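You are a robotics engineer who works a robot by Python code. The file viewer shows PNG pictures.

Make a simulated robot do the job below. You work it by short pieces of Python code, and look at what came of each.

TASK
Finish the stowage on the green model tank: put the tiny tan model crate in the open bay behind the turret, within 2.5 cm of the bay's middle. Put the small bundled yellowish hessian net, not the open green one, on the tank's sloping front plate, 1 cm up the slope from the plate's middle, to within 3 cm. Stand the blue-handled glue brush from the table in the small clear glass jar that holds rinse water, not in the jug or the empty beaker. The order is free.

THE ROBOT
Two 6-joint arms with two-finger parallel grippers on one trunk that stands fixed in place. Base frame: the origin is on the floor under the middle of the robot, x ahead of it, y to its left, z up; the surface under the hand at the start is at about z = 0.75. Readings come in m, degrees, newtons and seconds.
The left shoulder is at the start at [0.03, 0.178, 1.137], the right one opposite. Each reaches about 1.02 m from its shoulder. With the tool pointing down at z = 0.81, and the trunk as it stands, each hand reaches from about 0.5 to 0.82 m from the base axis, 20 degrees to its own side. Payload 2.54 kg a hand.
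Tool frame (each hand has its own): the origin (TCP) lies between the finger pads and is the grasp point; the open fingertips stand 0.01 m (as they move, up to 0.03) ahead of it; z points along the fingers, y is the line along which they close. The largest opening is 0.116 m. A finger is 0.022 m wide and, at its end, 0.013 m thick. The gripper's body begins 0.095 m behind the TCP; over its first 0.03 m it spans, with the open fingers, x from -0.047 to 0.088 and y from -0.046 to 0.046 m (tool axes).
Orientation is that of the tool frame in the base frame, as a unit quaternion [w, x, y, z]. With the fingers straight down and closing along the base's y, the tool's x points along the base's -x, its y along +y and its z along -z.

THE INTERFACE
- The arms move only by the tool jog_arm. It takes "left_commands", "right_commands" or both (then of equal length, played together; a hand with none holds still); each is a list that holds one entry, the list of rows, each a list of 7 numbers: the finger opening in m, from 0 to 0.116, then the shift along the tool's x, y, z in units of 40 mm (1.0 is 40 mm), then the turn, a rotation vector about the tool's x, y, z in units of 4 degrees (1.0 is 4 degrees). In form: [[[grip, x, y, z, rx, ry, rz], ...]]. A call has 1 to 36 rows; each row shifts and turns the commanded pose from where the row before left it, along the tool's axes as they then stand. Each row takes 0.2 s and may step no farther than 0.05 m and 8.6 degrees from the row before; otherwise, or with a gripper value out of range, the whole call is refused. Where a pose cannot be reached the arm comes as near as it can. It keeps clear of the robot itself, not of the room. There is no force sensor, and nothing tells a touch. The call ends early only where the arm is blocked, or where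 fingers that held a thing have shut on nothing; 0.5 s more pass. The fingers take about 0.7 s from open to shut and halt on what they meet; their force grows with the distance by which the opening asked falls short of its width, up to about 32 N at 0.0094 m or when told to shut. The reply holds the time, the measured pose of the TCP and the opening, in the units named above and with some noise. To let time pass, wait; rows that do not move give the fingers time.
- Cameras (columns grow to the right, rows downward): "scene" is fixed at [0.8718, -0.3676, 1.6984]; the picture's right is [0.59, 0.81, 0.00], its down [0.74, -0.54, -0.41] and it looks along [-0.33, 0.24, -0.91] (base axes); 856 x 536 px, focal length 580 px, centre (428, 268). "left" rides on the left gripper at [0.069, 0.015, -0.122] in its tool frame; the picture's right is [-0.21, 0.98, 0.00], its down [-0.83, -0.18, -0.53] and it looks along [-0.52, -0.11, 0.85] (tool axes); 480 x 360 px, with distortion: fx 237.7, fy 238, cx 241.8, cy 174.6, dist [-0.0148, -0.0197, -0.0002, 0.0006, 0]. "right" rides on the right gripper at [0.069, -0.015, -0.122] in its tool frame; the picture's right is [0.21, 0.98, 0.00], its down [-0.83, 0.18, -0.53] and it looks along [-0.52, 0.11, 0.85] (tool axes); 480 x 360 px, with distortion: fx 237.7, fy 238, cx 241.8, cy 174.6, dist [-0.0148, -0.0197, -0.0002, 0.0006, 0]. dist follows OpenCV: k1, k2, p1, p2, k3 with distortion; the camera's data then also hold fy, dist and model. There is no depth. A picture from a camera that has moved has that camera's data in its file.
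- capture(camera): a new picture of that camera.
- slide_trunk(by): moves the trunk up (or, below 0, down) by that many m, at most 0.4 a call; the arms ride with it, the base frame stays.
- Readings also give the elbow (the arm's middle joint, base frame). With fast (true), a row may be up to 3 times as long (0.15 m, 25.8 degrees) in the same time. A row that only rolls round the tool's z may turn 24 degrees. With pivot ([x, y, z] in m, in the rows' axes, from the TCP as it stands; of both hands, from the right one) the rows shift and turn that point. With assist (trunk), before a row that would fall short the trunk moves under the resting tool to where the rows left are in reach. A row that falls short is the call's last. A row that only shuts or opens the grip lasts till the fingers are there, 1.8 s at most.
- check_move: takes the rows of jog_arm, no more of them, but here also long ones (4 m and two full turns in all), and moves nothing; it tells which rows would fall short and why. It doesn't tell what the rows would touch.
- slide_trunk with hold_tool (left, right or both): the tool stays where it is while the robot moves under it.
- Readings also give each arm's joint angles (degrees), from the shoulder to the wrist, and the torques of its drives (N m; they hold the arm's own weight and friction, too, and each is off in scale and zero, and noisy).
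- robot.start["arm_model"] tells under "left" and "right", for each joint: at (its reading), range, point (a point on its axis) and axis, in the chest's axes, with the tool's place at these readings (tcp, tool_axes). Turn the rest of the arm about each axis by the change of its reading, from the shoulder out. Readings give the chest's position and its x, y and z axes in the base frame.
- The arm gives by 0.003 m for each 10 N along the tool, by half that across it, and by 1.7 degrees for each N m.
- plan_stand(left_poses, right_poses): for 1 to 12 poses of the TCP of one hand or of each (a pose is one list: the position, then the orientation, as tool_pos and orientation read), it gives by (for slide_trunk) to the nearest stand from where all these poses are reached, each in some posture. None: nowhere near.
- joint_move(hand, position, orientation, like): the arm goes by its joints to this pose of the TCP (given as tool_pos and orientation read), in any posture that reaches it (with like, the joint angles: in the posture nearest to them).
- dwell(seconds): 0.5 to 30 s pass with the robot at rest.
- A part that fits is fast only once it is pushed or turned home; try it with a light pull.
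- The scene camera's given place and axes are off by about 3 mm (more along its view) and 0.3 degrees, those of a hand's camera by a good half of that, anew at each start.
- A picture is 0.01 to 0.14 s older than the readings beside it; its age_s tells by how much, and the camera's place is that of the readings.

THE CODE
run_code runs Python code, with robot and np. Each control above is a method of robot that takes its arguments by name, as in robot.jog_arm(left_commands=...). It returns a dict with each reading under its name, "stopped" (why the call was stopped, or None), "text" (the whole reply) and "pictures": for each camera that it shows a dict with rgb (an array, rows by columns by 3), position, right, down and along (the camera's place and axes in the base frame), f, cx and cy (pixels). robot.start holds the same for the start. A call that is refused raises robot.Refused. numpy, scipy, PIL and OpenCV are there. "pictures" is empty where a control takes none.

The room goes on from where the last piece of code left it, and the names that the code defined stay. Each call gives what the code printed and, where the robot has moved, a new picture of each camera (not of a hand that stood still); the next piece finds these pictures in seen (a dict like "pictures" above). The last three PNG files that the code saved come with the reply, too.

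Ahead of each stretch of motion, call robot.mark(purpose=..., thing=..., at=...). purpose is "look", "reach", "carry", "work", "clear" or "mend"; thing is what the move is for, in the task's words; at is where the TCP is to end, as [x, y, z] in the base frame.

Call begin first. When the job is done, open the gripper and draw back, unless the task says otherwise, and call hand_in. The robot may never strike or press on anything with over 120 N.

Request:
begin()

```text
The code runs in /workdir/runs/start0.
time: 0.0
left_tool_pos: [0.4877, 0.0473, 1.0769]
left_orientation: [-0.001, 0.0, 1.0, 0.0]
left_opening: 0.1159
left_joint angles: [-15.9, 14.1, 0.0, 118.6, 0.0, 89.9, 15.9]
left_joint torques: [0.42, -15.56, -0.93, -7.98, 0.05, 0.03, -0.11]
left_elbow: [0.1131, 0.1553, 1.4818]
right_tool_pos: [0.46, -0.3213, 1.1007]
right_orientation: [-0.001, 0.0, 1.0, 0.0]
right_opening: 0.116
right_joint angles: [18.5, 9.0, 0.0, 114.9, 0.0, 89.9, -18.5]
right_joint torques: [0.43, -14.15, -0.22, -11.88, 0.04, 0.13, 0.08]
right_elbow: [0.084, -0.1949, 1.4857]
trunk travel left (down, up): [-0.185, 0.355]
chest position: [0.0036, -0.0001, 1.1374]
chest axes: [[1.0, -0.0002, -0.0024], [0.0002, 1.0, 0.0007], [0.0024, -0.0007, 1.0]]
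at 0 s; pictures: scene, right, left
```

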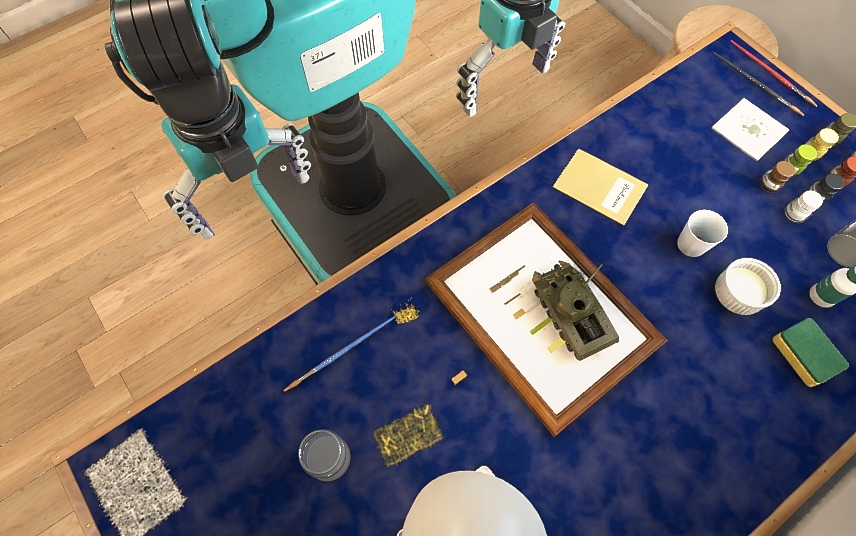

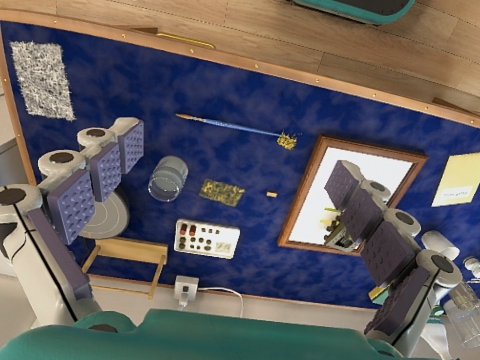

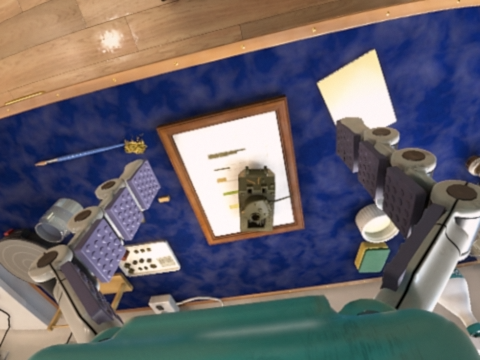

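```python
from PIL import Image
import cv2
print(robot.start.keys())
P=robot.start['pictures']
for k,v in P.items():
    print(k,{a:(b if a!='rgb' else b.shape) for a,b in v.items()})
def crop(p,box,s,name):
    im=Image.fromarray(p['rgb']).crop(box); im=im.resize((im.width*s,im.height*s),Image.BICUBIC); im.save(name)
crop(P['scene'],(480,220,660,400),6,'a.png')
crop(P['scene'],(270,280,490,500),5,'b.png')
crop(P['scene'],(660,100,856,400),4,'c.png')
print(robot.start['arm_model'])
```

```text
dict_keys(['stopped', 'text', 'time', 'left_tool_pos', 'left_orientation', 'left_opening', 'left_joint angles', 'left_joint torques', 'left_elbow', 'right_tool_pos', 'right_orientation', 'right_opening', 'right_joint angles', 'right_joint torques', 'right_elbow', 'trunk travel left (down, up)', 'chest position', 'chest axes', 'pictures', 'arm_model'])
scene {'position': array([ 0.8718, -0.3676,  1.6984]), 'right': array([0.5907, 0.8069, 0.    ]), 'down': array([ 0.7377, -0.5401, -0.4051]), 'along': array([-0.3269,  0.2393, -0.9143]), 'f': 579.5, 'cx': 428.0, 'cy': 268.0, 'age_s': 0.087, 'rgb': (536, 856, 3)}
right {'position': array([ 0.3923, -0.3396,  1.2232]), 'right': array([-0.215 ,  0.9766,  0.001 ]), 'down': array([0.8255, 0.1812, 0.5344]), 'along': array([ 0.5218,  0.1157, -0.8452]), 'f': 237.7, 'cx': 241.8, 'cy': 174.6, 'fy': 238.0, 'dist': array([-0.0148, -0.0197, -0.0002,  0.0006,  0.    ]), 'model': 'radial', 'age_s': 0.102, 'rgb': (360, 480, 3)}
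left {'position': array([0.4183, 0.063 , 1.1991]), 'right': array([2.146e-01, 9.767e-01, 7.000e-04]), 'down': array([ 0.8261, -0.1819,  0.5334]), 'along': array([ 0.5211, -0.1139, -0.8458]), 'f': 237.7, 'cx': 241.8, 'cy': 174.6, 'fy': 238.0, 'dist': array([-0.0148, -0.0197, -0.0002,  0.0006,  0.    ]), 'model': 'radial', 'age_s': 0.075, 'rgb': (360, 480, 3)}
{'left': {'at': [-15.91, 14.11, 0.0, 118.57, -0.02, 89.92, 15.9], 'range': [[-129.0, 129.0], [-52.0, 84.0], [0.0, 0.0], [28.0, 167.0], [-164.0, 164.0], [-115.0, 115.0], [-172.0, 172.0]], 'point': [[0.0276, 0.1788, -0.1625], [0.0273, 0.1789, 0.0013], [0.0519, 0.1719, 0.1042], [0.1094, 0.1555, 0.3444], [0.3854, 0.0768, 0.189], [0.4816, 0.0494, 0.1893], [0.4818, 0.0493, 0.1243]], 'axis': [[-0.0024, 0.0007, 1.0], [0.0, 0.0, 0.0], [0.0, 0.0, 0.0], [0.0, 0.0, 0.0], [-0.9617, 0.2742, -0.0025], [0.2742, 0.9617, 0.0004], [-0.0039, 0.0007, 1.0]], 'slides': [False, False, False, False, False, False, False], 'tcp': [0.4825, 0.0492, -0.0557], 'tool_axes': [[-1.0, 0.0002, -0.0039], [0.0002, 1.0, -0.0007], [0.0039, -0.0007, -1.0]]}, 'right': {'at': [18.5, 9.02, 0.0, 114.85, 0.02, 89.92, -18.5], 'range': [[-129.0, 129.0], [-52.0, 84.0], [0.0, 0.0], [28.0, 167.0], [-164.0, 164.0], [-115.0, 115.0], [-172.0, 172.0]], 'point': [[0.0276, -0.1775, -0.1622], [0.0273, -0.1773, 0.0015], [0.0428, -0.1826, 0.1063], [0.079, -0.1947, 0.3509], [0.3602, -0.2888, 0.2144], [0.455, -0.3205, 0.2147], [0.4552, -0.3206, 0.1497]], 'axis': [[0.0024, -0.0007, -1.0], [0.0, 0.0, 0.0], [0.0, 0.0, 0.0], [0.0, 0.0, 0.0], [0.9483, -0.3174, 0.0025], [0.3174, 0.9483, 0.0005], [0.0038, -0.0008, -1.0]], 'slides': [False, False, False, False, False, False, False], 'tcp': [0.4559, -0.3207, -0.0303], 'tool_axes': [[-1.0, 0.0002, -0.0039], [0.0001, 1.0, -0.0008], [0.0038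, -0.0008, -1.0]]}}
at 0 s; pictures: a.png, b.png, c.png
```

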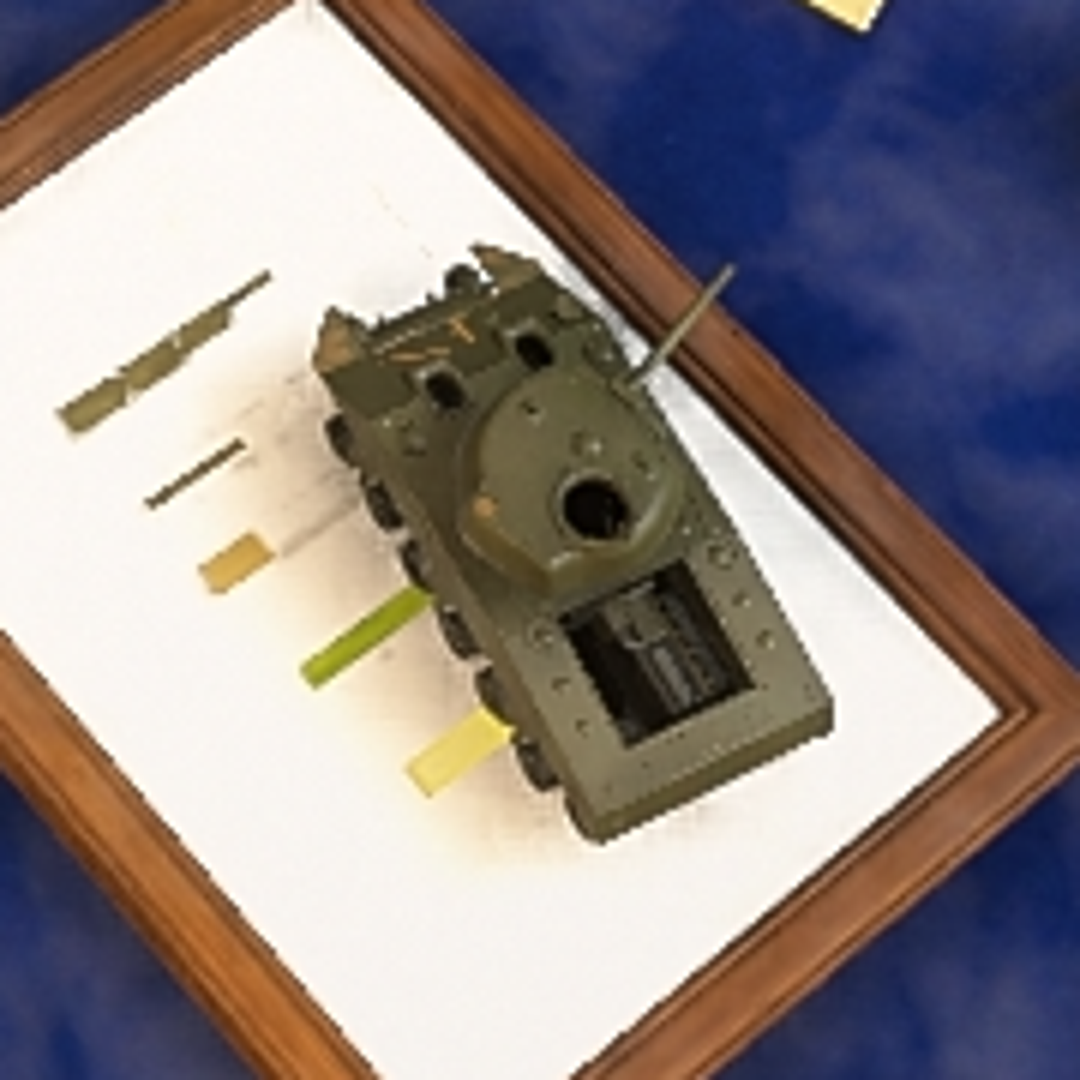

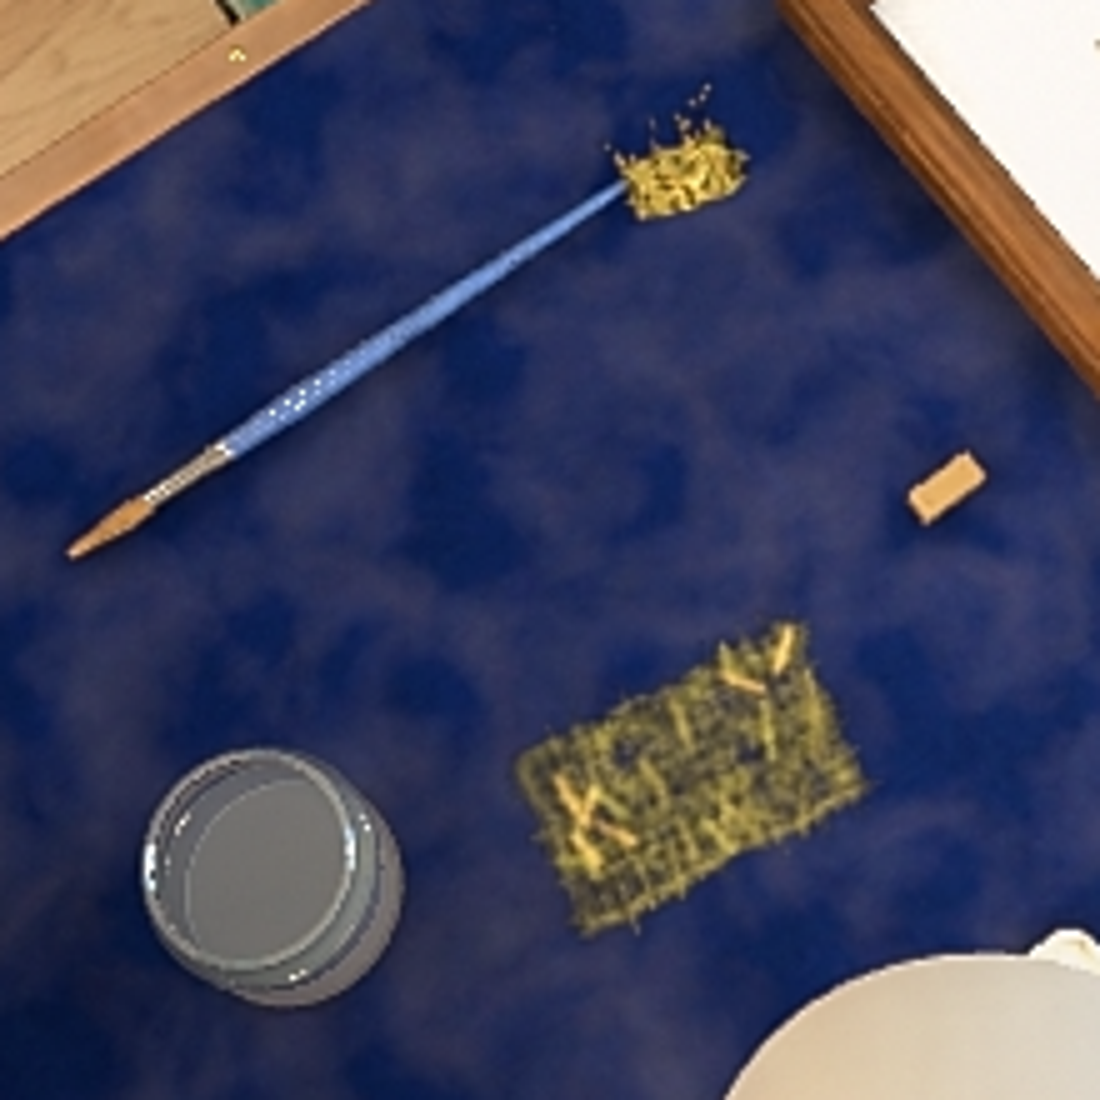

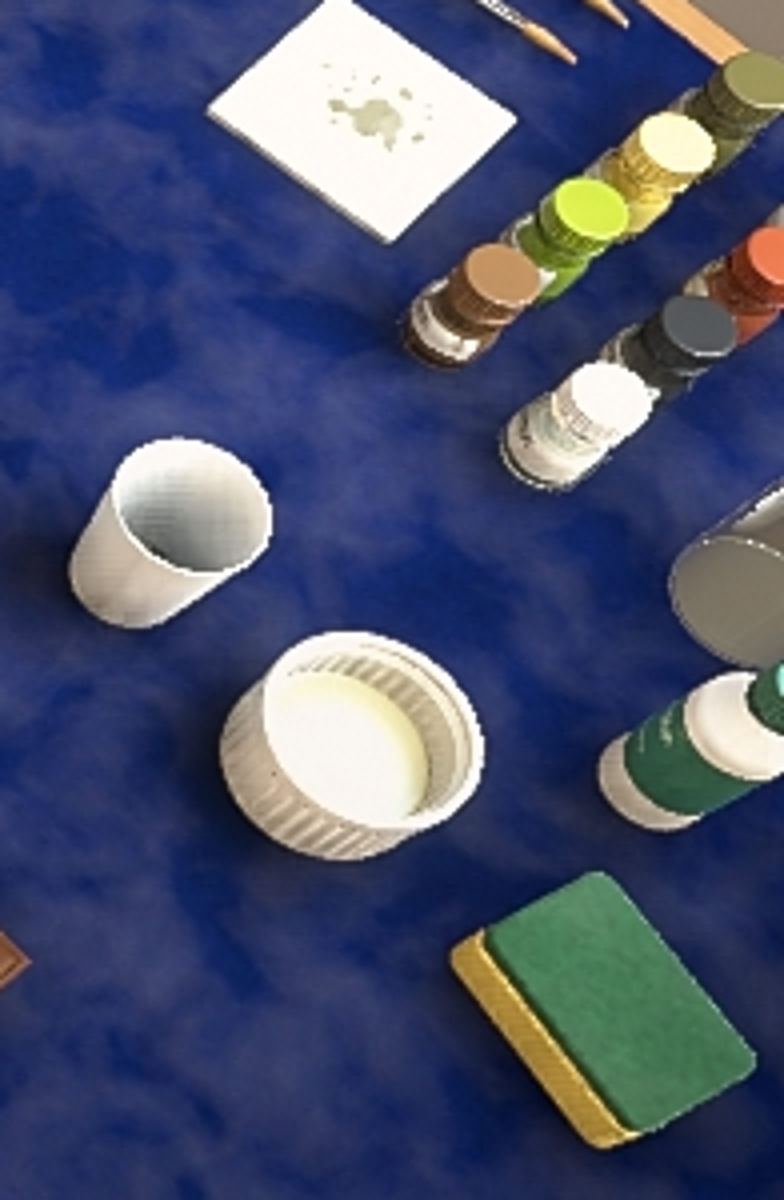

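```python
def ray(p,u,v):
    if 'dist' in p:
        K=np.array([[p['f'],0,p['cx']],[0,p['fy'],p['cy']],[0,0,1]])
        x,y=cv2.undistortPoints(np.array([[[u,v]]],float),K,np.array(p['dist'])).ravel()
    else:
        x=(u-p['cx'])/p['f'];y=(v-p['cy'])/p['f']
    d=np.array(p['along'])+x*np.array(p['right'])+y*np.array(p['down'])
    return np.array(p['position']),d/np.linalg.norm(d)
def onz(p,u,v,z):
    o,d=ray(p,u,v);return o+d*(z-o[2])/d[2]
def proj(p,X):
    X=np.array(X,float)-np.array(p['position'])
    x=X@p['right']/(X@p['along']);y=X@p['down']/(X@p['along'])
    if 'dist' in p:
        k1,k2,p1,p2,k3=p['dist'];r2=x*x+y*y
        c=1+k1*r2+k2*r2*r2
        x,y=x*c+2*p1*x*y+p2*(r2+2*x*x),y*c+p1*(r2+2*y*y)+2*p2*x*y
        return np.array([p['cx']+p['f']*x,p['cy']+p['fy']*y])
    return np.array([p['cx']+p['f']*x,p['cy']+p['f']*y])
def tri(*obs):
    A=np.zeros((3,3));b=np.zeros(3);R=[]
    for p,u,v in obs:
        o,d=ray(p,u,v);M=np.eye(3)-np.outer(d,d);A+=M;b+=M@o;R.append((o,M))
    X=np.linalg.solve(A,b)
    return X.round(4),[round(float(np.linalg.norm(M@(X-o))),4) for o,M in R]
crop(P['right'],(130,90,330,270),6,'a.png')
crop(P['left'],(190,130,310,250),9,'b.png')
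crop(P['left'],(20,120,200,290),6,'c.png')
```

```text
at 0 s; pictures: a.png, b.png, c.png
```

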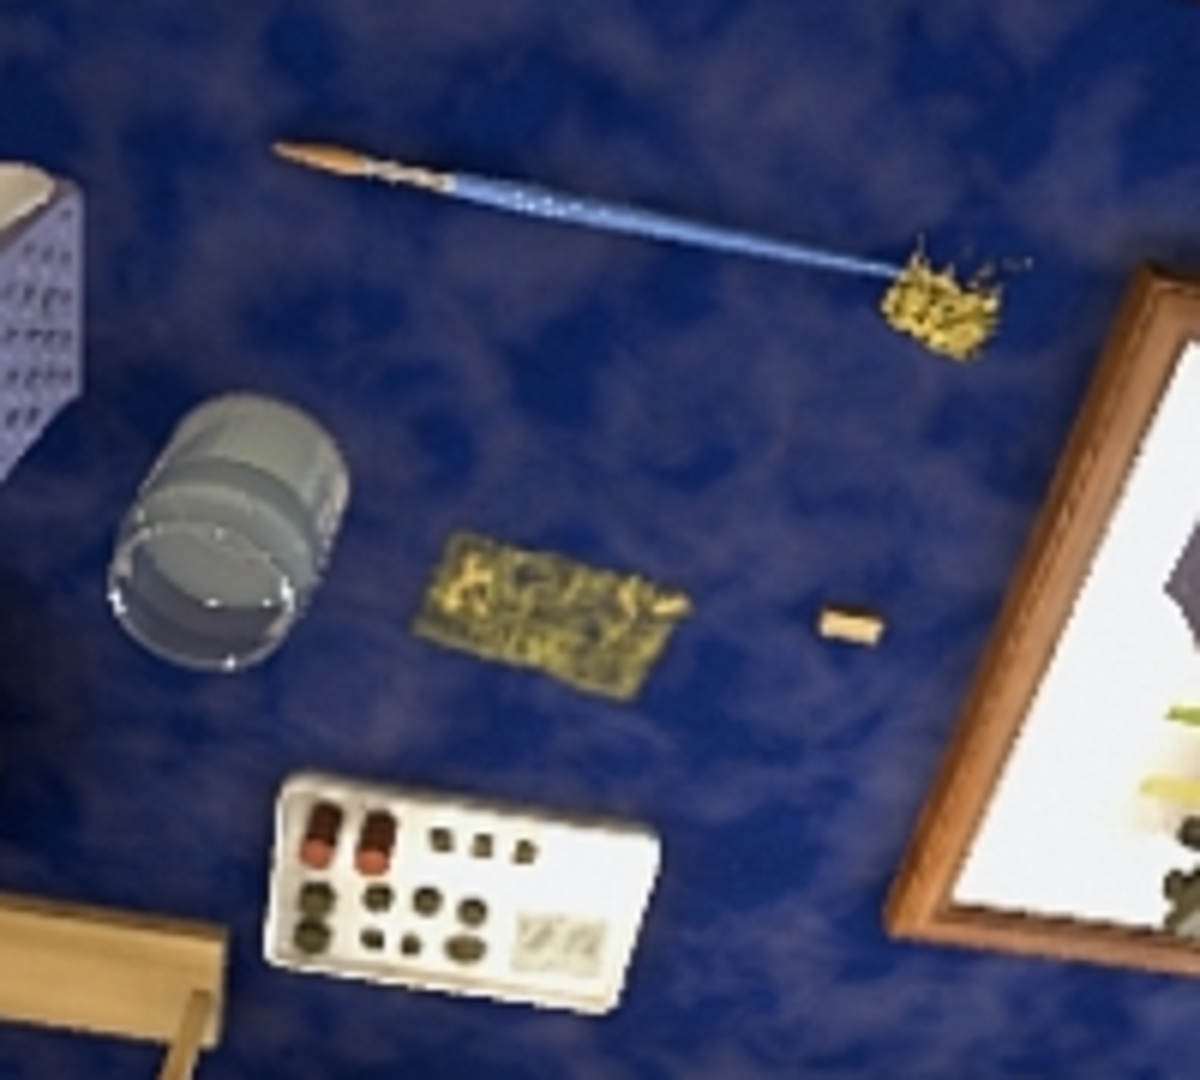

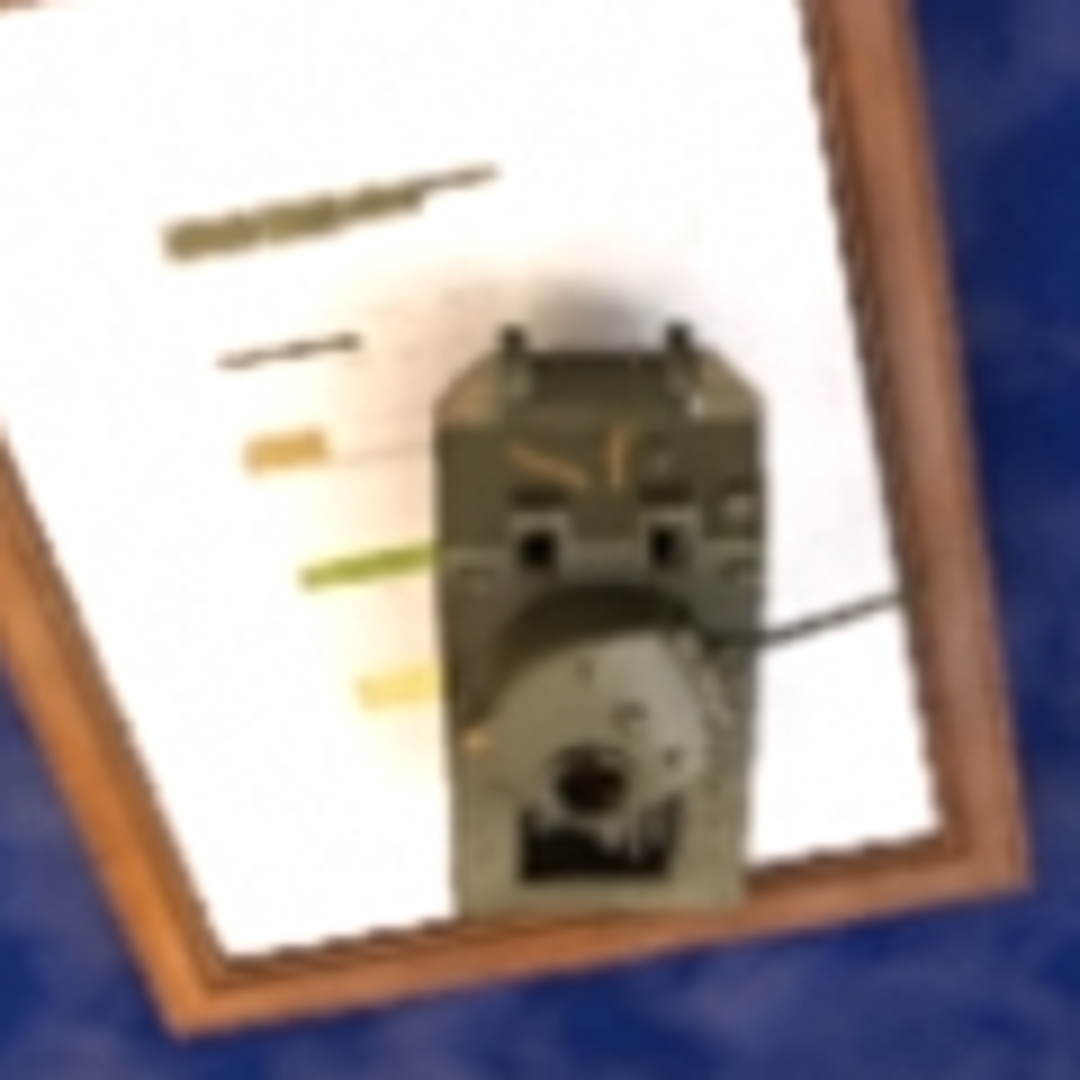

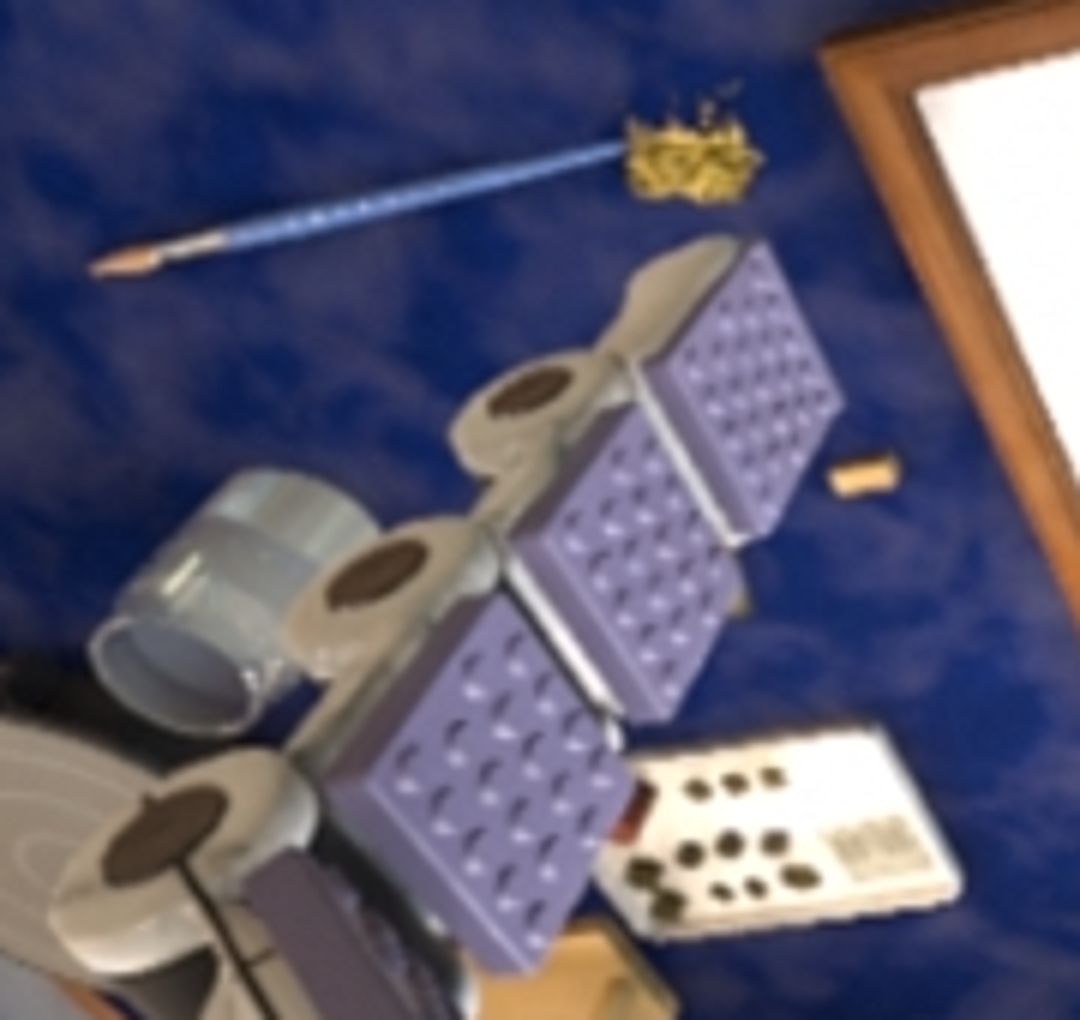

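```python
S,Rr,L=P['scene'],P['right'],P['left']
sa=lambda x,y:(S,480+x/6,220+y/6)
sb=lambda x,y:(S,270+x/5,280+y/5)
ra=lambda x,y:(Rr,130+x/6,90+y/6)
lb=lambda x,y:(L,190+x/9,130+y/9)
lc=lambda x,y:(L,20+x/6,120+y/6)
print('crate',tri(sb(947,487),ra(852,626),lc(863,476)))
print('bundle',tri(sb(686,176),ra(942,313),lc(692,162)))
print('brush tip',tri(sb(68,555),ra(274,149),lc(92,270)))
print('ferrule/handle',tri(sb(226,450),ra(452,183),lc(226,239)))
print('ferrule/bristle',tri(sb(146,499),ra(366,167),lc(160,255)))
print('handle end',tri(sb(624,187),ra(900,272),lc(626,147)))
print('jar rim',tri(sb(250,860),ra(203,594),lc(170,675)))
print('frame corner',tri((S,426,279),ra(1145,264),lc(822,48)))
print('frame corner2',tri((S,556,436),ra(888,937),lb(178,1036)))
print('hatch1',tri(sa(443,391),lb(537,549)))
print('hatch2',tri(sa(535,350),lb(664,545)))
print('turret hatch',tri(sa(594,509),lb(590,783)))
print('bay rear R',tri(sa(626,747),lb(522,882)))
print('bay rear L',tri(sa(755,686),lb(673,878)))
print('rear R',tri(sa(598,820),lb(458,912)))
print('rear L',tri(sa(832,700),lb(745,908)))
print('gun',tri(sa(733,268),lb(902,600)))
print('orange mark',tri(sa(462,330),lb(618,458)))
print('orange mark2',tri(sa(410,357),lb(548,467)))
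for n,o in [('crate',sb(947,487)),('bundle',sb(686,176)),('tip',sb(68,555)),('end',sb(624,187))]:
    print(n,onz(*o,0.755))
```

```text
crate (array([ 0.7223, -0.1928,  0.7531]), [0.0022, 0.0027, 0.0012])
bundle (array([ 0.5819, -0.1994,  0.75  ]), [0.0021, 0.0024, 0.0015])
brush tip (array([ 0.5712, -0.4385,  0.7529]), [0.0014, 0.0019, 0.0011])
ferrule/handle (array([ 0.5711, -0.3786,  0.7526]), [0.0017, 0.0022, 0.0014])
ferrule/bristle (array([ 0.5709, -0.4078,  0.7534]), [0.0019, 0.0022, 0.0006])
handle end (array([ 0.5715, -0.2191,  0.7491]), [0.0026, 0.0029, 0.0018])
jar rim (array([ 0.7016, -0.4355,  0.8321]), [0.0019, 0.0023, 0.0025])
frame corner (array([ 0.5487, -0.1357,  0.7555]), [0.0011, 0.0022, 0.0013])
frame corner2 (array([ 0.8873, -0.1279,  0.7628]), [0.003, 0.0029, 0.0008])
hatch1 (array([0.7019, 0.0168, 0.8064]), [0.0007, 0.0007])
hatch2 (array([0.7075, 0.0454, 0.8061]), [0.0003, 0.0003])
turret hatch (array([0.7552, 0.0179, 0.8271]), [0.0007, 0.0007])
bay rear R (array([ 0.8074, -0.0089,  0.8015]), [0.0013, 0.0013])
bay rear L (array([0.8149, 0.0298, 0.8015]), [0.0005, 0.0005])
rear R (array([ 0.8175, -0.0276,  0.7985]), [0.001, 0.001])
rear L (array([0.8302, 0.0454, 0.8001]), [0.0015, 0.0015])
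gun (array([0.7236, 0.0968, 0.8216]), [0.0017, 0.0017])
orange mark (array([0.6889, 0.0384, 0.7952]), [0.0008, 0.0008])
orange mark2 (array([0.687 , 0.0217, 0.7956]), [0.0017, 0.0017])
crate [ 0.72361409 -0.19519812  0.755     ]
bundle [ 0.58496761 -0.20193697  0.755     ]
tip [ 0.57234347 -0.43965618  0.755     ]
end [ 0.5756498  -0.22141115  0.755     ]
at 0 s; pictures: none, as the robot has not moved
```

```python
from scipy.spatial.transform import Rotation as Rot, Slerp
def q2R(q): return Rot.from_quat([q[1],q[2],q[3],q[0]]).as_matrix()
def R2q(R):
    x,y,z,w=Rot.from_matrix(R).as_quat();return [w,x,y,z]
def avg(cam,n=6):
    ps=[robot.capture(camera=cam) for i in range(n)]
    p=dict(ps[-1]['pictures'][cam]);p['rgb']=np.mean([q['pictures'][cam]['rgb'] for q in ps],0).round().astype(np.uint8)
    for k in ['position','right','down','along']: p[k]=np.mean([q['pictures'][cam][k] for q in ps],0)
    return p
def toolray(p,u,v,pos,R):
    o,d=ray(p,u,v);return R.T@(o-pos),R.T@d
st=robot.start
for o in [lc(765,240),lc(843,403),lc(660,375),lc(765,535)]:
    a,d=toolray(*o,np.array(st['left_tool_pos']),q2R(st['left_orientation']))
    print(a+d*(-0.058-a[1])/d[1])
r=robot.capture(camera='scene');print(r.keys(), r['text'])
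S0=avg('scene');R0=avg('right');L0=avg('left')
crop(R0,(0,100,200,340),5,'a.png')
crop(S0,(375,285,435,335),18,'b.png')
crop(L0,(0,180,140,360),6,'c.png')
print(onz(R0,100,213,0.77),onz(R0,130,213,0.77),onz(R0,112,187,0.77))
```

```text
[ 0.01168618 -0.058       0.00958802]
[-0.00958275 -0.058       0.00923416]
[ 0.01277631 -0.058      -0.01723838]
[-0.00796983 -0.058      -0.01527928]
dict_keys(['stopped', 'text', 'taken', 'pictures']) taken
[ 0.86173333 -0.60434005  0.77      ] [ 0.84463914 -0.5288636   0.77      ] [ 0.7710992  -0.56796887  0.77      ]
at 0 s; pictures: a.png, b.png, c.png
```

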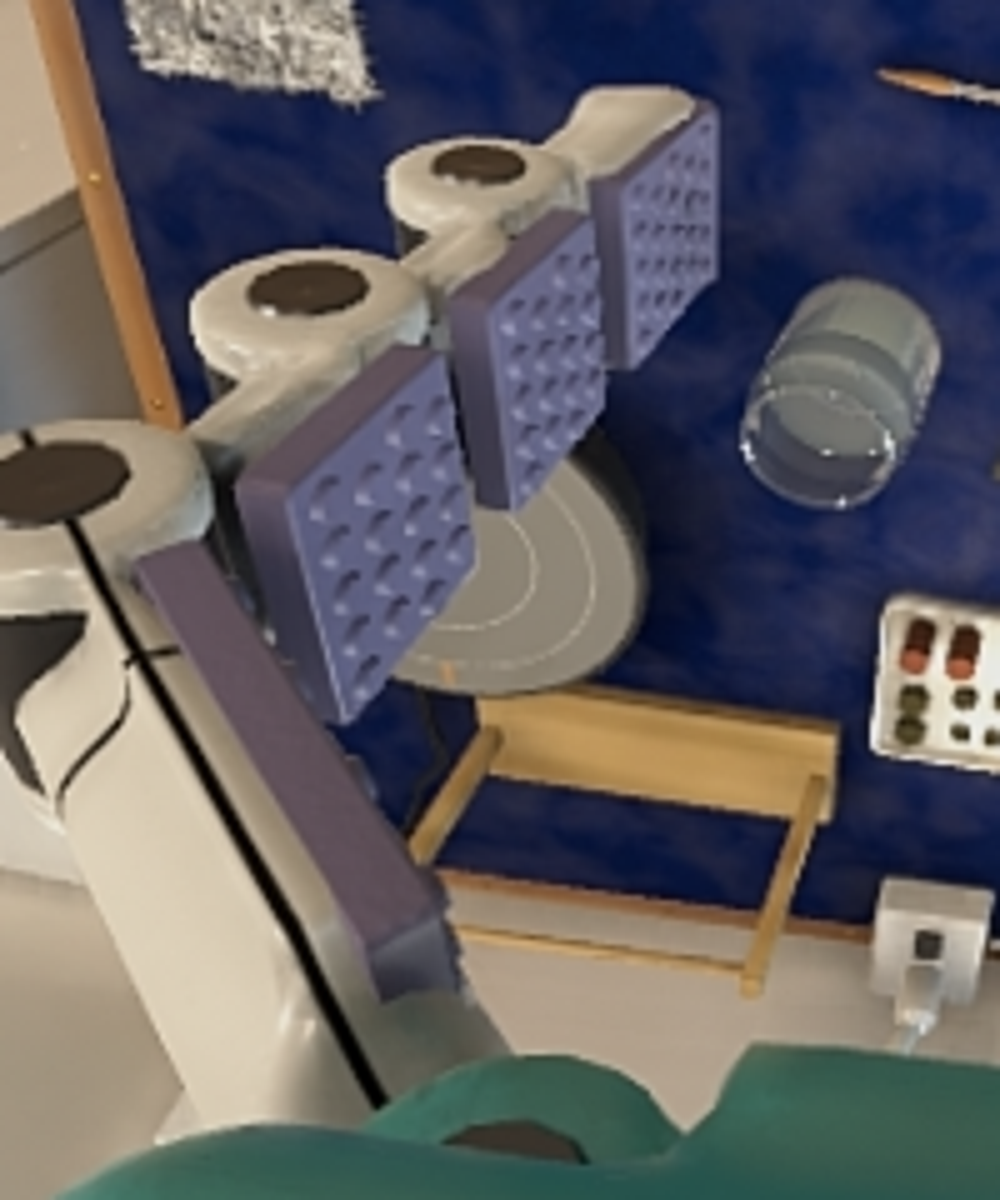

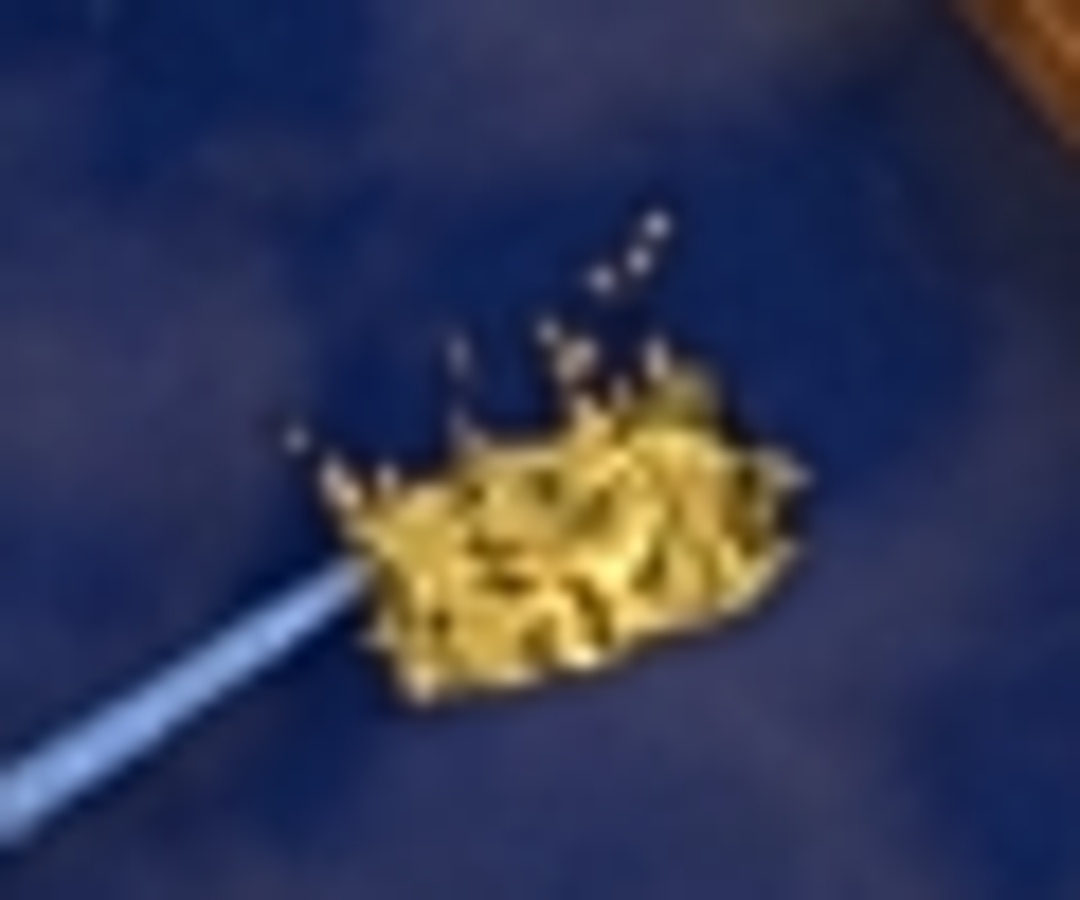

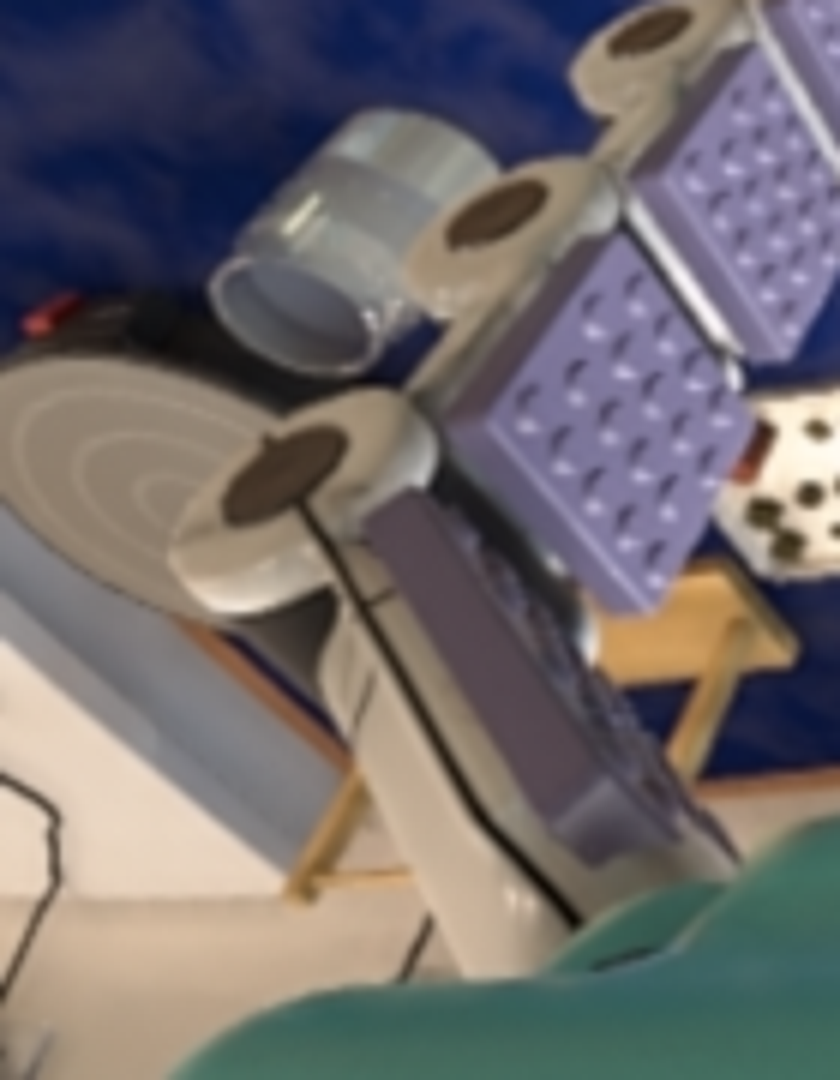

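```python
RD=np.diag([-1.,1,-1])
def Rz(a): return Rot.from_euler('z',a,degrees=True).as_matrix()
def Ry(a): return Rot.from_euler('y',a,degrees=True).as_matrix()
def Rx(a): return Rot.from_euler('x',a,degrees=True).as_matrix()
def ori(yaw,tilt=0): return Rz(yaw)@Ry(-tilt)@RD   # tilt>0: fingers point toward azimuth yaw
cmd={h:[np.array(st[h+'_tool_pos']),q2R(st[h+'_orientation']),0.116] for h in ['left','right']}
def plan(start,wps,v=0.16,w=30,blend=0.35,nmin=2,gspan=(0,0.8)):
    pts=[start]+[list(x) for x in wps]
    seg=[max(np.linalg.norm(np.array(b[0])-np.array(a[0]))/v,np.degrees(Rot.from_matrix(a[1].T@b[1]).magnitude())/w,1e-3) for a,b in zip(pts,pts[1:])]
    T=np.r_[0,np.cumsum(seg)]
    sl=Slerp(T,Rot.from_matrix([p[1] for p in pts]));PP=np.array([p[0] for p in pts],float)
    lin=lambda t:np.array([np.interp(t,T,PP[:,k]) for k in range(3)])
    def pos(t):
        for i in range(1,len(pts)-1):
            b=blend*min(seg[i-1],seg[i])
            if abs(t-T[i])<b:
                s=(t-T[i]+b)/(2*b);return (1-s)**2*lin(T[i]-b)+2*s*(1-s)*PP[i]+s*s*lin(T[i]+b)
        return lin(t)
    n=max(nmin,int(np.ceil(T[-1]/0.2))+2)
    wt=np.array([min(1,(i+1)/3,(n-i)/3) for i in range(n)]);ts=np.minimum(np.cumsum(wt)/wt.sum()*T[-1],T[-1])
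    G=[p[2] for p in pts]
    out=[]
    for t in ts:
        i=min(np.searchsorted(T,t),len(T)-1);out.append([pos(t),sl(t).as_matrix(),G[i]])
    return out
def rows(start,poses):
    p,R=start[0],start[1];out=[]
    for q,Q,g in poses:
        out.append([float(g)]+[float(x) for x in R.T@(q-p)/0.04]+[float(x) for x in np.degrees(Rot.from_matrix(R.T@Q).as_rotvec())/4]);p,R=q,Q
    return out
last=st
def go(h,wps,hold=0,**k):
    global last
    ps=plan(cmd[h],wps,**k);ps+= [ps[-1]]*hold
    r=robot.jog_arm(**{h+'_commands':[rows(cmd[h],ps)]});last=r
    cmd[h]=list(ps[-1]);rep(h,r);return r
def rep(h,r):
    print('stopped',r['stopped'],'t',r['time'],'pos',r[h+'_tool_pos'],'cmd',cmd[h][0].round(4),'oerr',np.degrees(Rot.from_matrix(cmd[h][1].T@q2R(r[h+'_orientation'])).as_rotvec()).round(2),'open',r[h+'_opening'],'\n q',r[h+'_joint angles'],'tau',r[h+'_joint torques'],'chest',r['chest position'])
def grip(h,g,n=1):
    global last
    r=robot.jog_arm(**{h+'_commands':[[[g,0,0,0,0,0,0]]*n]});cmd[h][2]=g;last=r;rep(h,r);return r
def chk(h,wps):
    r=robot.check_move(**{h+'_commands':[rows(cmd[h],[[np.array(a),b,c] for a,b,c in wps])]});print(r['text']);return r
for yaw in [0,30,50]:
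    r=chk('right',[([0.571,-0.315,0.81],ori(90,-10),0.03),([0.571,-0.315,0.765],ori(90,-10),0.03),([0.571,-0.33,0.85],ori(90,-10),0.03),([0.73,-0.42,0.98],ori(yaw,65),0.03),([0.72,-0.425,0.87],ori(yaw,60),0.03)])
print(r)
```

```text
every row is in reach
every row is in reach
every row is in reach
{'stopped': None, 'text': 'every row is in reach', 'every row is in reach': '', 'pictures': {}}
at 0 s; pictures: scene
```

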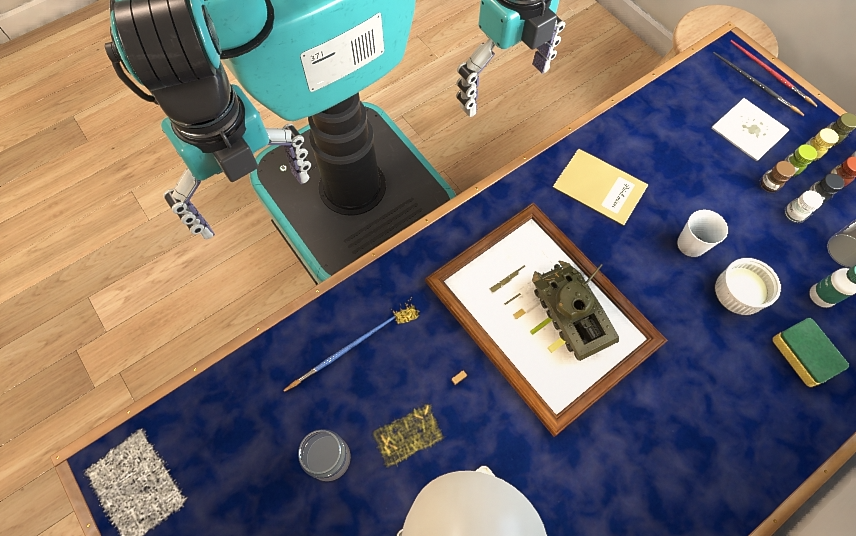

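```python
from scipy.optimize import least_squares
AM=st['arm_model'];CP=np.array(st['chest position']);CA=np.array(st['chest axes']).T
def fk(h,q,pts=False):
    m=AM[h];ax=np.array(m['axis'],float);pt=np.array(m['point'],float)
    ax[1]=ax[5];ax[3]=-ax[5]
    R=np.eye(3);t=np.zeros(3);J=[]
    for i in range(7):
        J.append(CP+CA@(R@pt[i]+t))
        if i==2: continue
        Q=Rot.from_rotvec(ax[i]/np.linalg.norm(ax[i])*np.radians(q[i]-m['at'][i])).as_matrix()
        t=t+R@(pt[i]-Q@pt[i]);R=R@Q
    if pts: return np.array(J)
    return CP+CA@(R@np.array(m['tcp'])+t),CA@R@np.array(m['tool_axes']).T
def ik(h,p,R,q0):
    def f(q):
        a,B=fk(h,q);return np.r_[(a-p)*10,Rot.from_matrix(B.T@R).as_rotvec(),q[2]]
    return least_squares(f,q0).x
def trace(h,wps,q0=None,every=3,start=None):
    q=np.array(AM[h]['at'] if q0 is None else q0,float)
    ps=plan(start or cmd[h],[[np.array(a),b,c] for a,b,c in wps])
    for i,(p,R,g) in enumerate(ps):
        q=ik(h,p,R,q)
        if i%every==0 or i==len(ps)-1: print(p.round(3),q.round(0),fk(h,q,True)[5].round(2))
np.set_printoptions(suppress=True,linewidth=150)
for yaw in [20,45]:
    print(yaw);trace('right',[([0.571,-0.315,0.765],ori(90,-10),0.03),([0.571,-0.33,0.85],ori(90,-10),0.03),([0.73,-0.42,0.98],ori(yaw,60),0.03),([0.72,-0.425,0.87],ori(yaw,60),0.03)])
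```

```text
20
[ 0.462 -0.321  1.093] [ 18.  10.  -0. 115.  -0.  89. -20.] [ 0.46 -0.32  1.34]
[ 0.482 -0.32   1.035] [ 16.  17.  -0. 114.  -2.  82. -34.] [ 0.49 -0.31  1.28]
[ 0.503 -0.319  0.97 ] [ 15.  26.  -0. 116.  -4.  75. -48.] [ 0.51 -0.3   1.21]
[ 0.525 -0.318  0.905] [ 13.  35.  -0. 118.  -7.  68. -63.] [ 0.53 -0.29  1.15]
[ 0.546 -0.316  0.839] [ 11.  45.  -0. 122.  -9.  62. -77.] [ 0.55 -0.28  1.08]
[ 0.567 -0.316  0.778] [ 10.  54.   0. 127. -12.  57. -91.] [ 0.57 -0.27  1.02]
[ 0.573 -0.329  0.841] [ 11.  47.  -0. 126. -11.  62. -96.] [ 0.57 -0.29  1.08]
[ 0.599 -0.346  0.873] [ 17.  45.   0. 129.   2.  62. -97.] [ 0.57 -0.35  1.12]
[ 0.628 -0.362  0.897] [ 23.  45.   0. 131.  16.  61. -96.] [ 0.56 -0.4   1.13]
[ 0.657 -0.379  0.92 ] [ 27.  46.  -0. 133.  30.  59. -95.] [ 0.55 -0.44  1.13]
[ 0.686 -0.395  0.944] [ 30.  47.   0. 134.  45.  55. -93.] [ 0.54 -0.47  1.12]
[ 0.716 -0.412  0.968] [ 32.  48.  -0. 135.  60.  51. -91.] [ 0.53 -0.49  1.11]
[ 0.726 -0.422  0.932] [ 33.  54.  -0. 135.  71.  47. -97.] [ 0.53 -0.49  1.05]
[ 0.72  -0.425  0.87 ] [  33.   61.    0.  137.   76.   46. -104.] [ 0.52 -0.5   0.99]
45
[ 0.462 -0.321  1.093] [ 18.  10.   0. 115.  -0.  89. -20.] [ 0.46 -0.32  1.34]
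[ 0.482 -0.32   1.034] [ 16.  18.  -0. 114.  -2.  82. -34.] [ 0.49 -0.31  1.28]
[ 0.504 -0.319  0.968] [ 15.  26.  -0. 116.  -4.  75. -49.] [ 0.51 -0.3   1.21]
[ 0.526 -0.318  0.901] [ 13.  36.   0. 118.  -7.  68. -64.] [ 0.53 -0.29  1.14]
[ 0.548 -0.316  0.835] [ 11.  45.   0. 122.  -9.  61. -78.] [ 0.55 -0.28  1.08]
[ 0.569 -0.316  0.777] [ 10.  54.  -0. 127. -12.  56. -93.] [ 0.57 -0.27  1.02]
[ 0.575 -0.331  0.848] [ 12.  46.   0. 127. -10.  63. -97.] [ 0.57 -0.29  1.09]
[ 0.608 -0.351  0.88 ] [  19.   46.    0.  133.    7.   67. -102.] [ 0.58 -0.37  1.12]
[ 0.642 -0.37   0.908] [  26.   49.    0.  140.   23.   72. -104.] [ 0.59 -0.44  1.13]
[ 0.677 -0.39   0.937] [  31.   54.    0.  147.   39.   76. -102.] [ 0.58 -0.51  1.13]
[ 0.712 -0.41   0.965] [ 34.  59.   0. 154.  54.  77. -97.] [ 0.58 -0.55  1.11]
[ 0.726 -0.422  0.933] [ 36.  66.  -0. 157.  62.  75. -98.] [ 0.58 -0.57  1.06]
[ 0.72  -0.425  0.87 ] [  36.   72.    0.  160.   63.   74. -102.] [ 0.57 -0.58  0.99]
at 0 s; pictures: none, as the robot has not moved
```

```python
robot.mark(purpose='reach',thing='blue-handled glue brush',at=[0.571,-0.315,0.765])
r=go('right',[(np.array([0.571,-0.315,0.815]),ori(90),0.026)],v=0.2,w=45)
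R1=avg('right');S1=avg('scene')
crop(R1,(0,0,480,360),3,'a.png')
```

```text
stopped None t 4.1 pos [0.5705, -0.316, 0.818] cmd [ 0.571 -0.315  0.815] oerr [0.   0.16 0.  ] open 0.0265 
 q [14.2, 53.9, 0.0, 148.9, -0.1, 89.8, -104.2] tau [0.18, -23.77, 0.04, -8.05, 0.09, 0.06, 0.07] chest [0.0034, -0.0017, 1.1357]
at 4 s; pictures: scene, right, a.png
```

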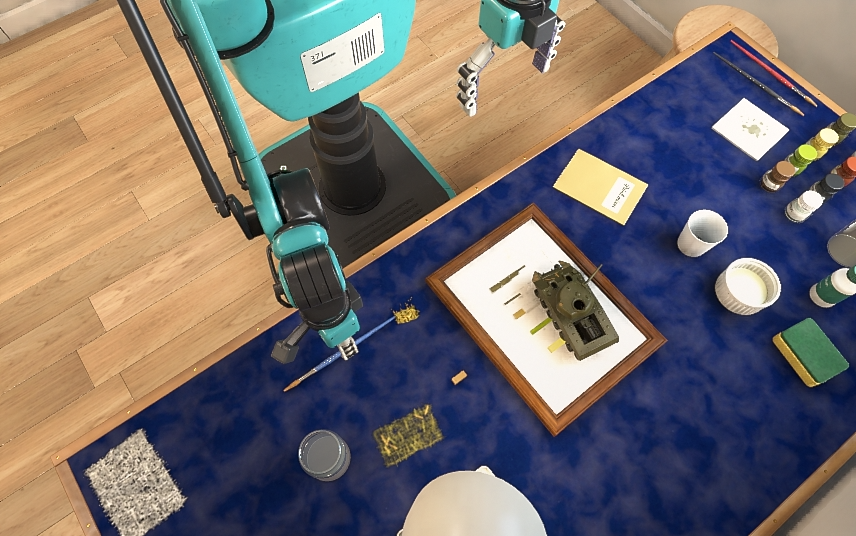

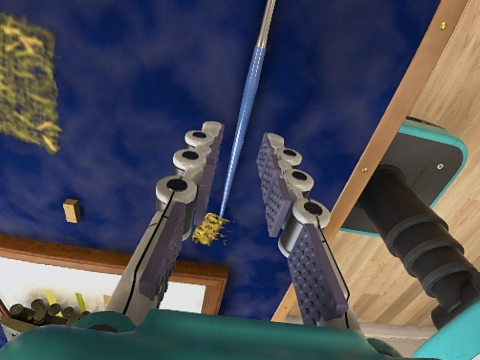

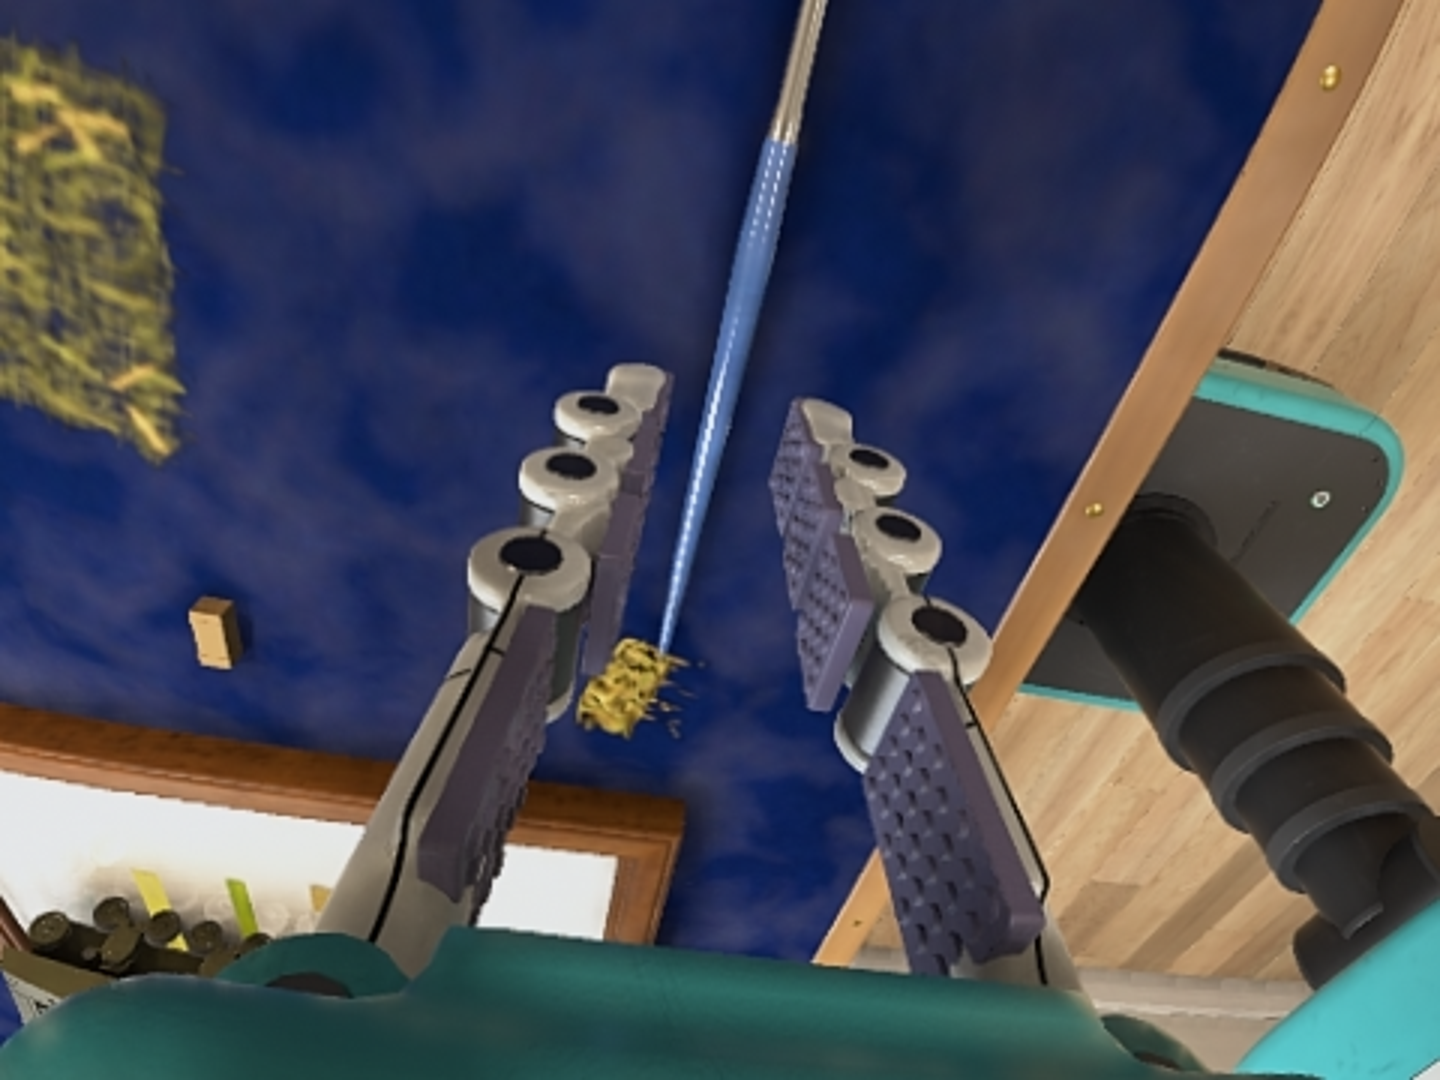

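```python
print(R1['position'], seen['right']['position'], r['pictures']['right']['position'] if 'right' in r['pictures'] else None)
Rm=q2R(r['right_orientation']);pm=R1['position']-Rm@np.array([0.069,-0.015,-0.122]);print(pm)
print('cam in tool start',q2R(st['right_orientation']).T@(R0['position']-st['right_tool_pos']), 'now',Rm.T@(R1['position']-r['right_tool_pos']))
pm=np.array(r['right_tool_pos'])
for (u,v,x) in [(672,374,0.011),(797,399,0.011),(769,483,-0.011)]:
    a,d=toolray(R1,u/3,v/3,pm,Rm);print(a+d*(x-a[0])/d[0])
for (u,v,x) in [(718/5,100+105/5,0.011),(718/5,100+278/5,-0.011)]:
    a,d=toolray(R0,u,v,np.array(st['right_tool_pos']),q2R(st['right_orientation']));print('open',a+d*(x-a[0])/d[0])
print('ferrule',tri(sb(226,450),(R1,781/3,141/3)),tri(ra(452,183),(R1,781/3,141/3)),tri(lc(226,239),(R1,781/3,141/3)))
print('end',tri(sb(624,187),(R1,663/3,650/3)),tri(ra(900,272),(R1,663/3,650/3)),tri(lc(626,147),(R1,663/3,650/3)))
print('crate',tri(sb(947,487),(R1,211/3,640/3)),tri(ra(852,628),(R1,211/3,640/3)),tri(lc(860,478),(R1,211/3,640/3)))
crop(R1,(180,195,250,260),15,'a.png');crop(R1,(50,185,100,235),18,'b.png');crop(R1,(180,110,310,200),9,'c.png')
```

```text
[ 0.5855 -0.3843  0.9395] [ 0.5855 -0.3843  0.9395] None
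[ 0.5705    -0.3156454  0.8173053]
cam in tool start [ 0.06794486 -0.0183     -0.12236436] now [ 0.06864343 -0.015      -0.1213063 ]
[ 0.011      -0.01446934  0.03003345]
[0.011      0.01432747 0.03078496]
[-0.011       0.0133337   0.02986905]
open [ 0.011      -0.06249165  0.00664295]
open [-0.011      -0.06218757  0.00578301]
ferrule (array([ 0.5706, -0.3774,  0.7495]), [0.0027, 0.0027]) (array([ 0.5702, -0.3756,  0.7548]), [0.0006, 0.0006]) (array([ 0.5697, -0.3755,  0.7568]), [0.0009, 0.0009])
end (array([ 0.5735, -0.2208,  0.7578]), [0.0031, 0.0031]) (array([ 0.5696, -0.217 ,  0.7544]), [0.0011, 0.0011]) (array([ 0.5695, -0.2169,  0.755 ]), [0.0009, 0.0009])
crate (array([ 0.7223, -0.1939,  0.7595]), [0.0029, 0.0029]) (array([ 0.7199, -0.1917,  0.7597]), [0.0006, 0.0006]) (array([ 0.7193, -0.1917,  0.7593]), [0.0014, 0.0014])
at 4 s; pictures: a.png, b.png, c.png
```

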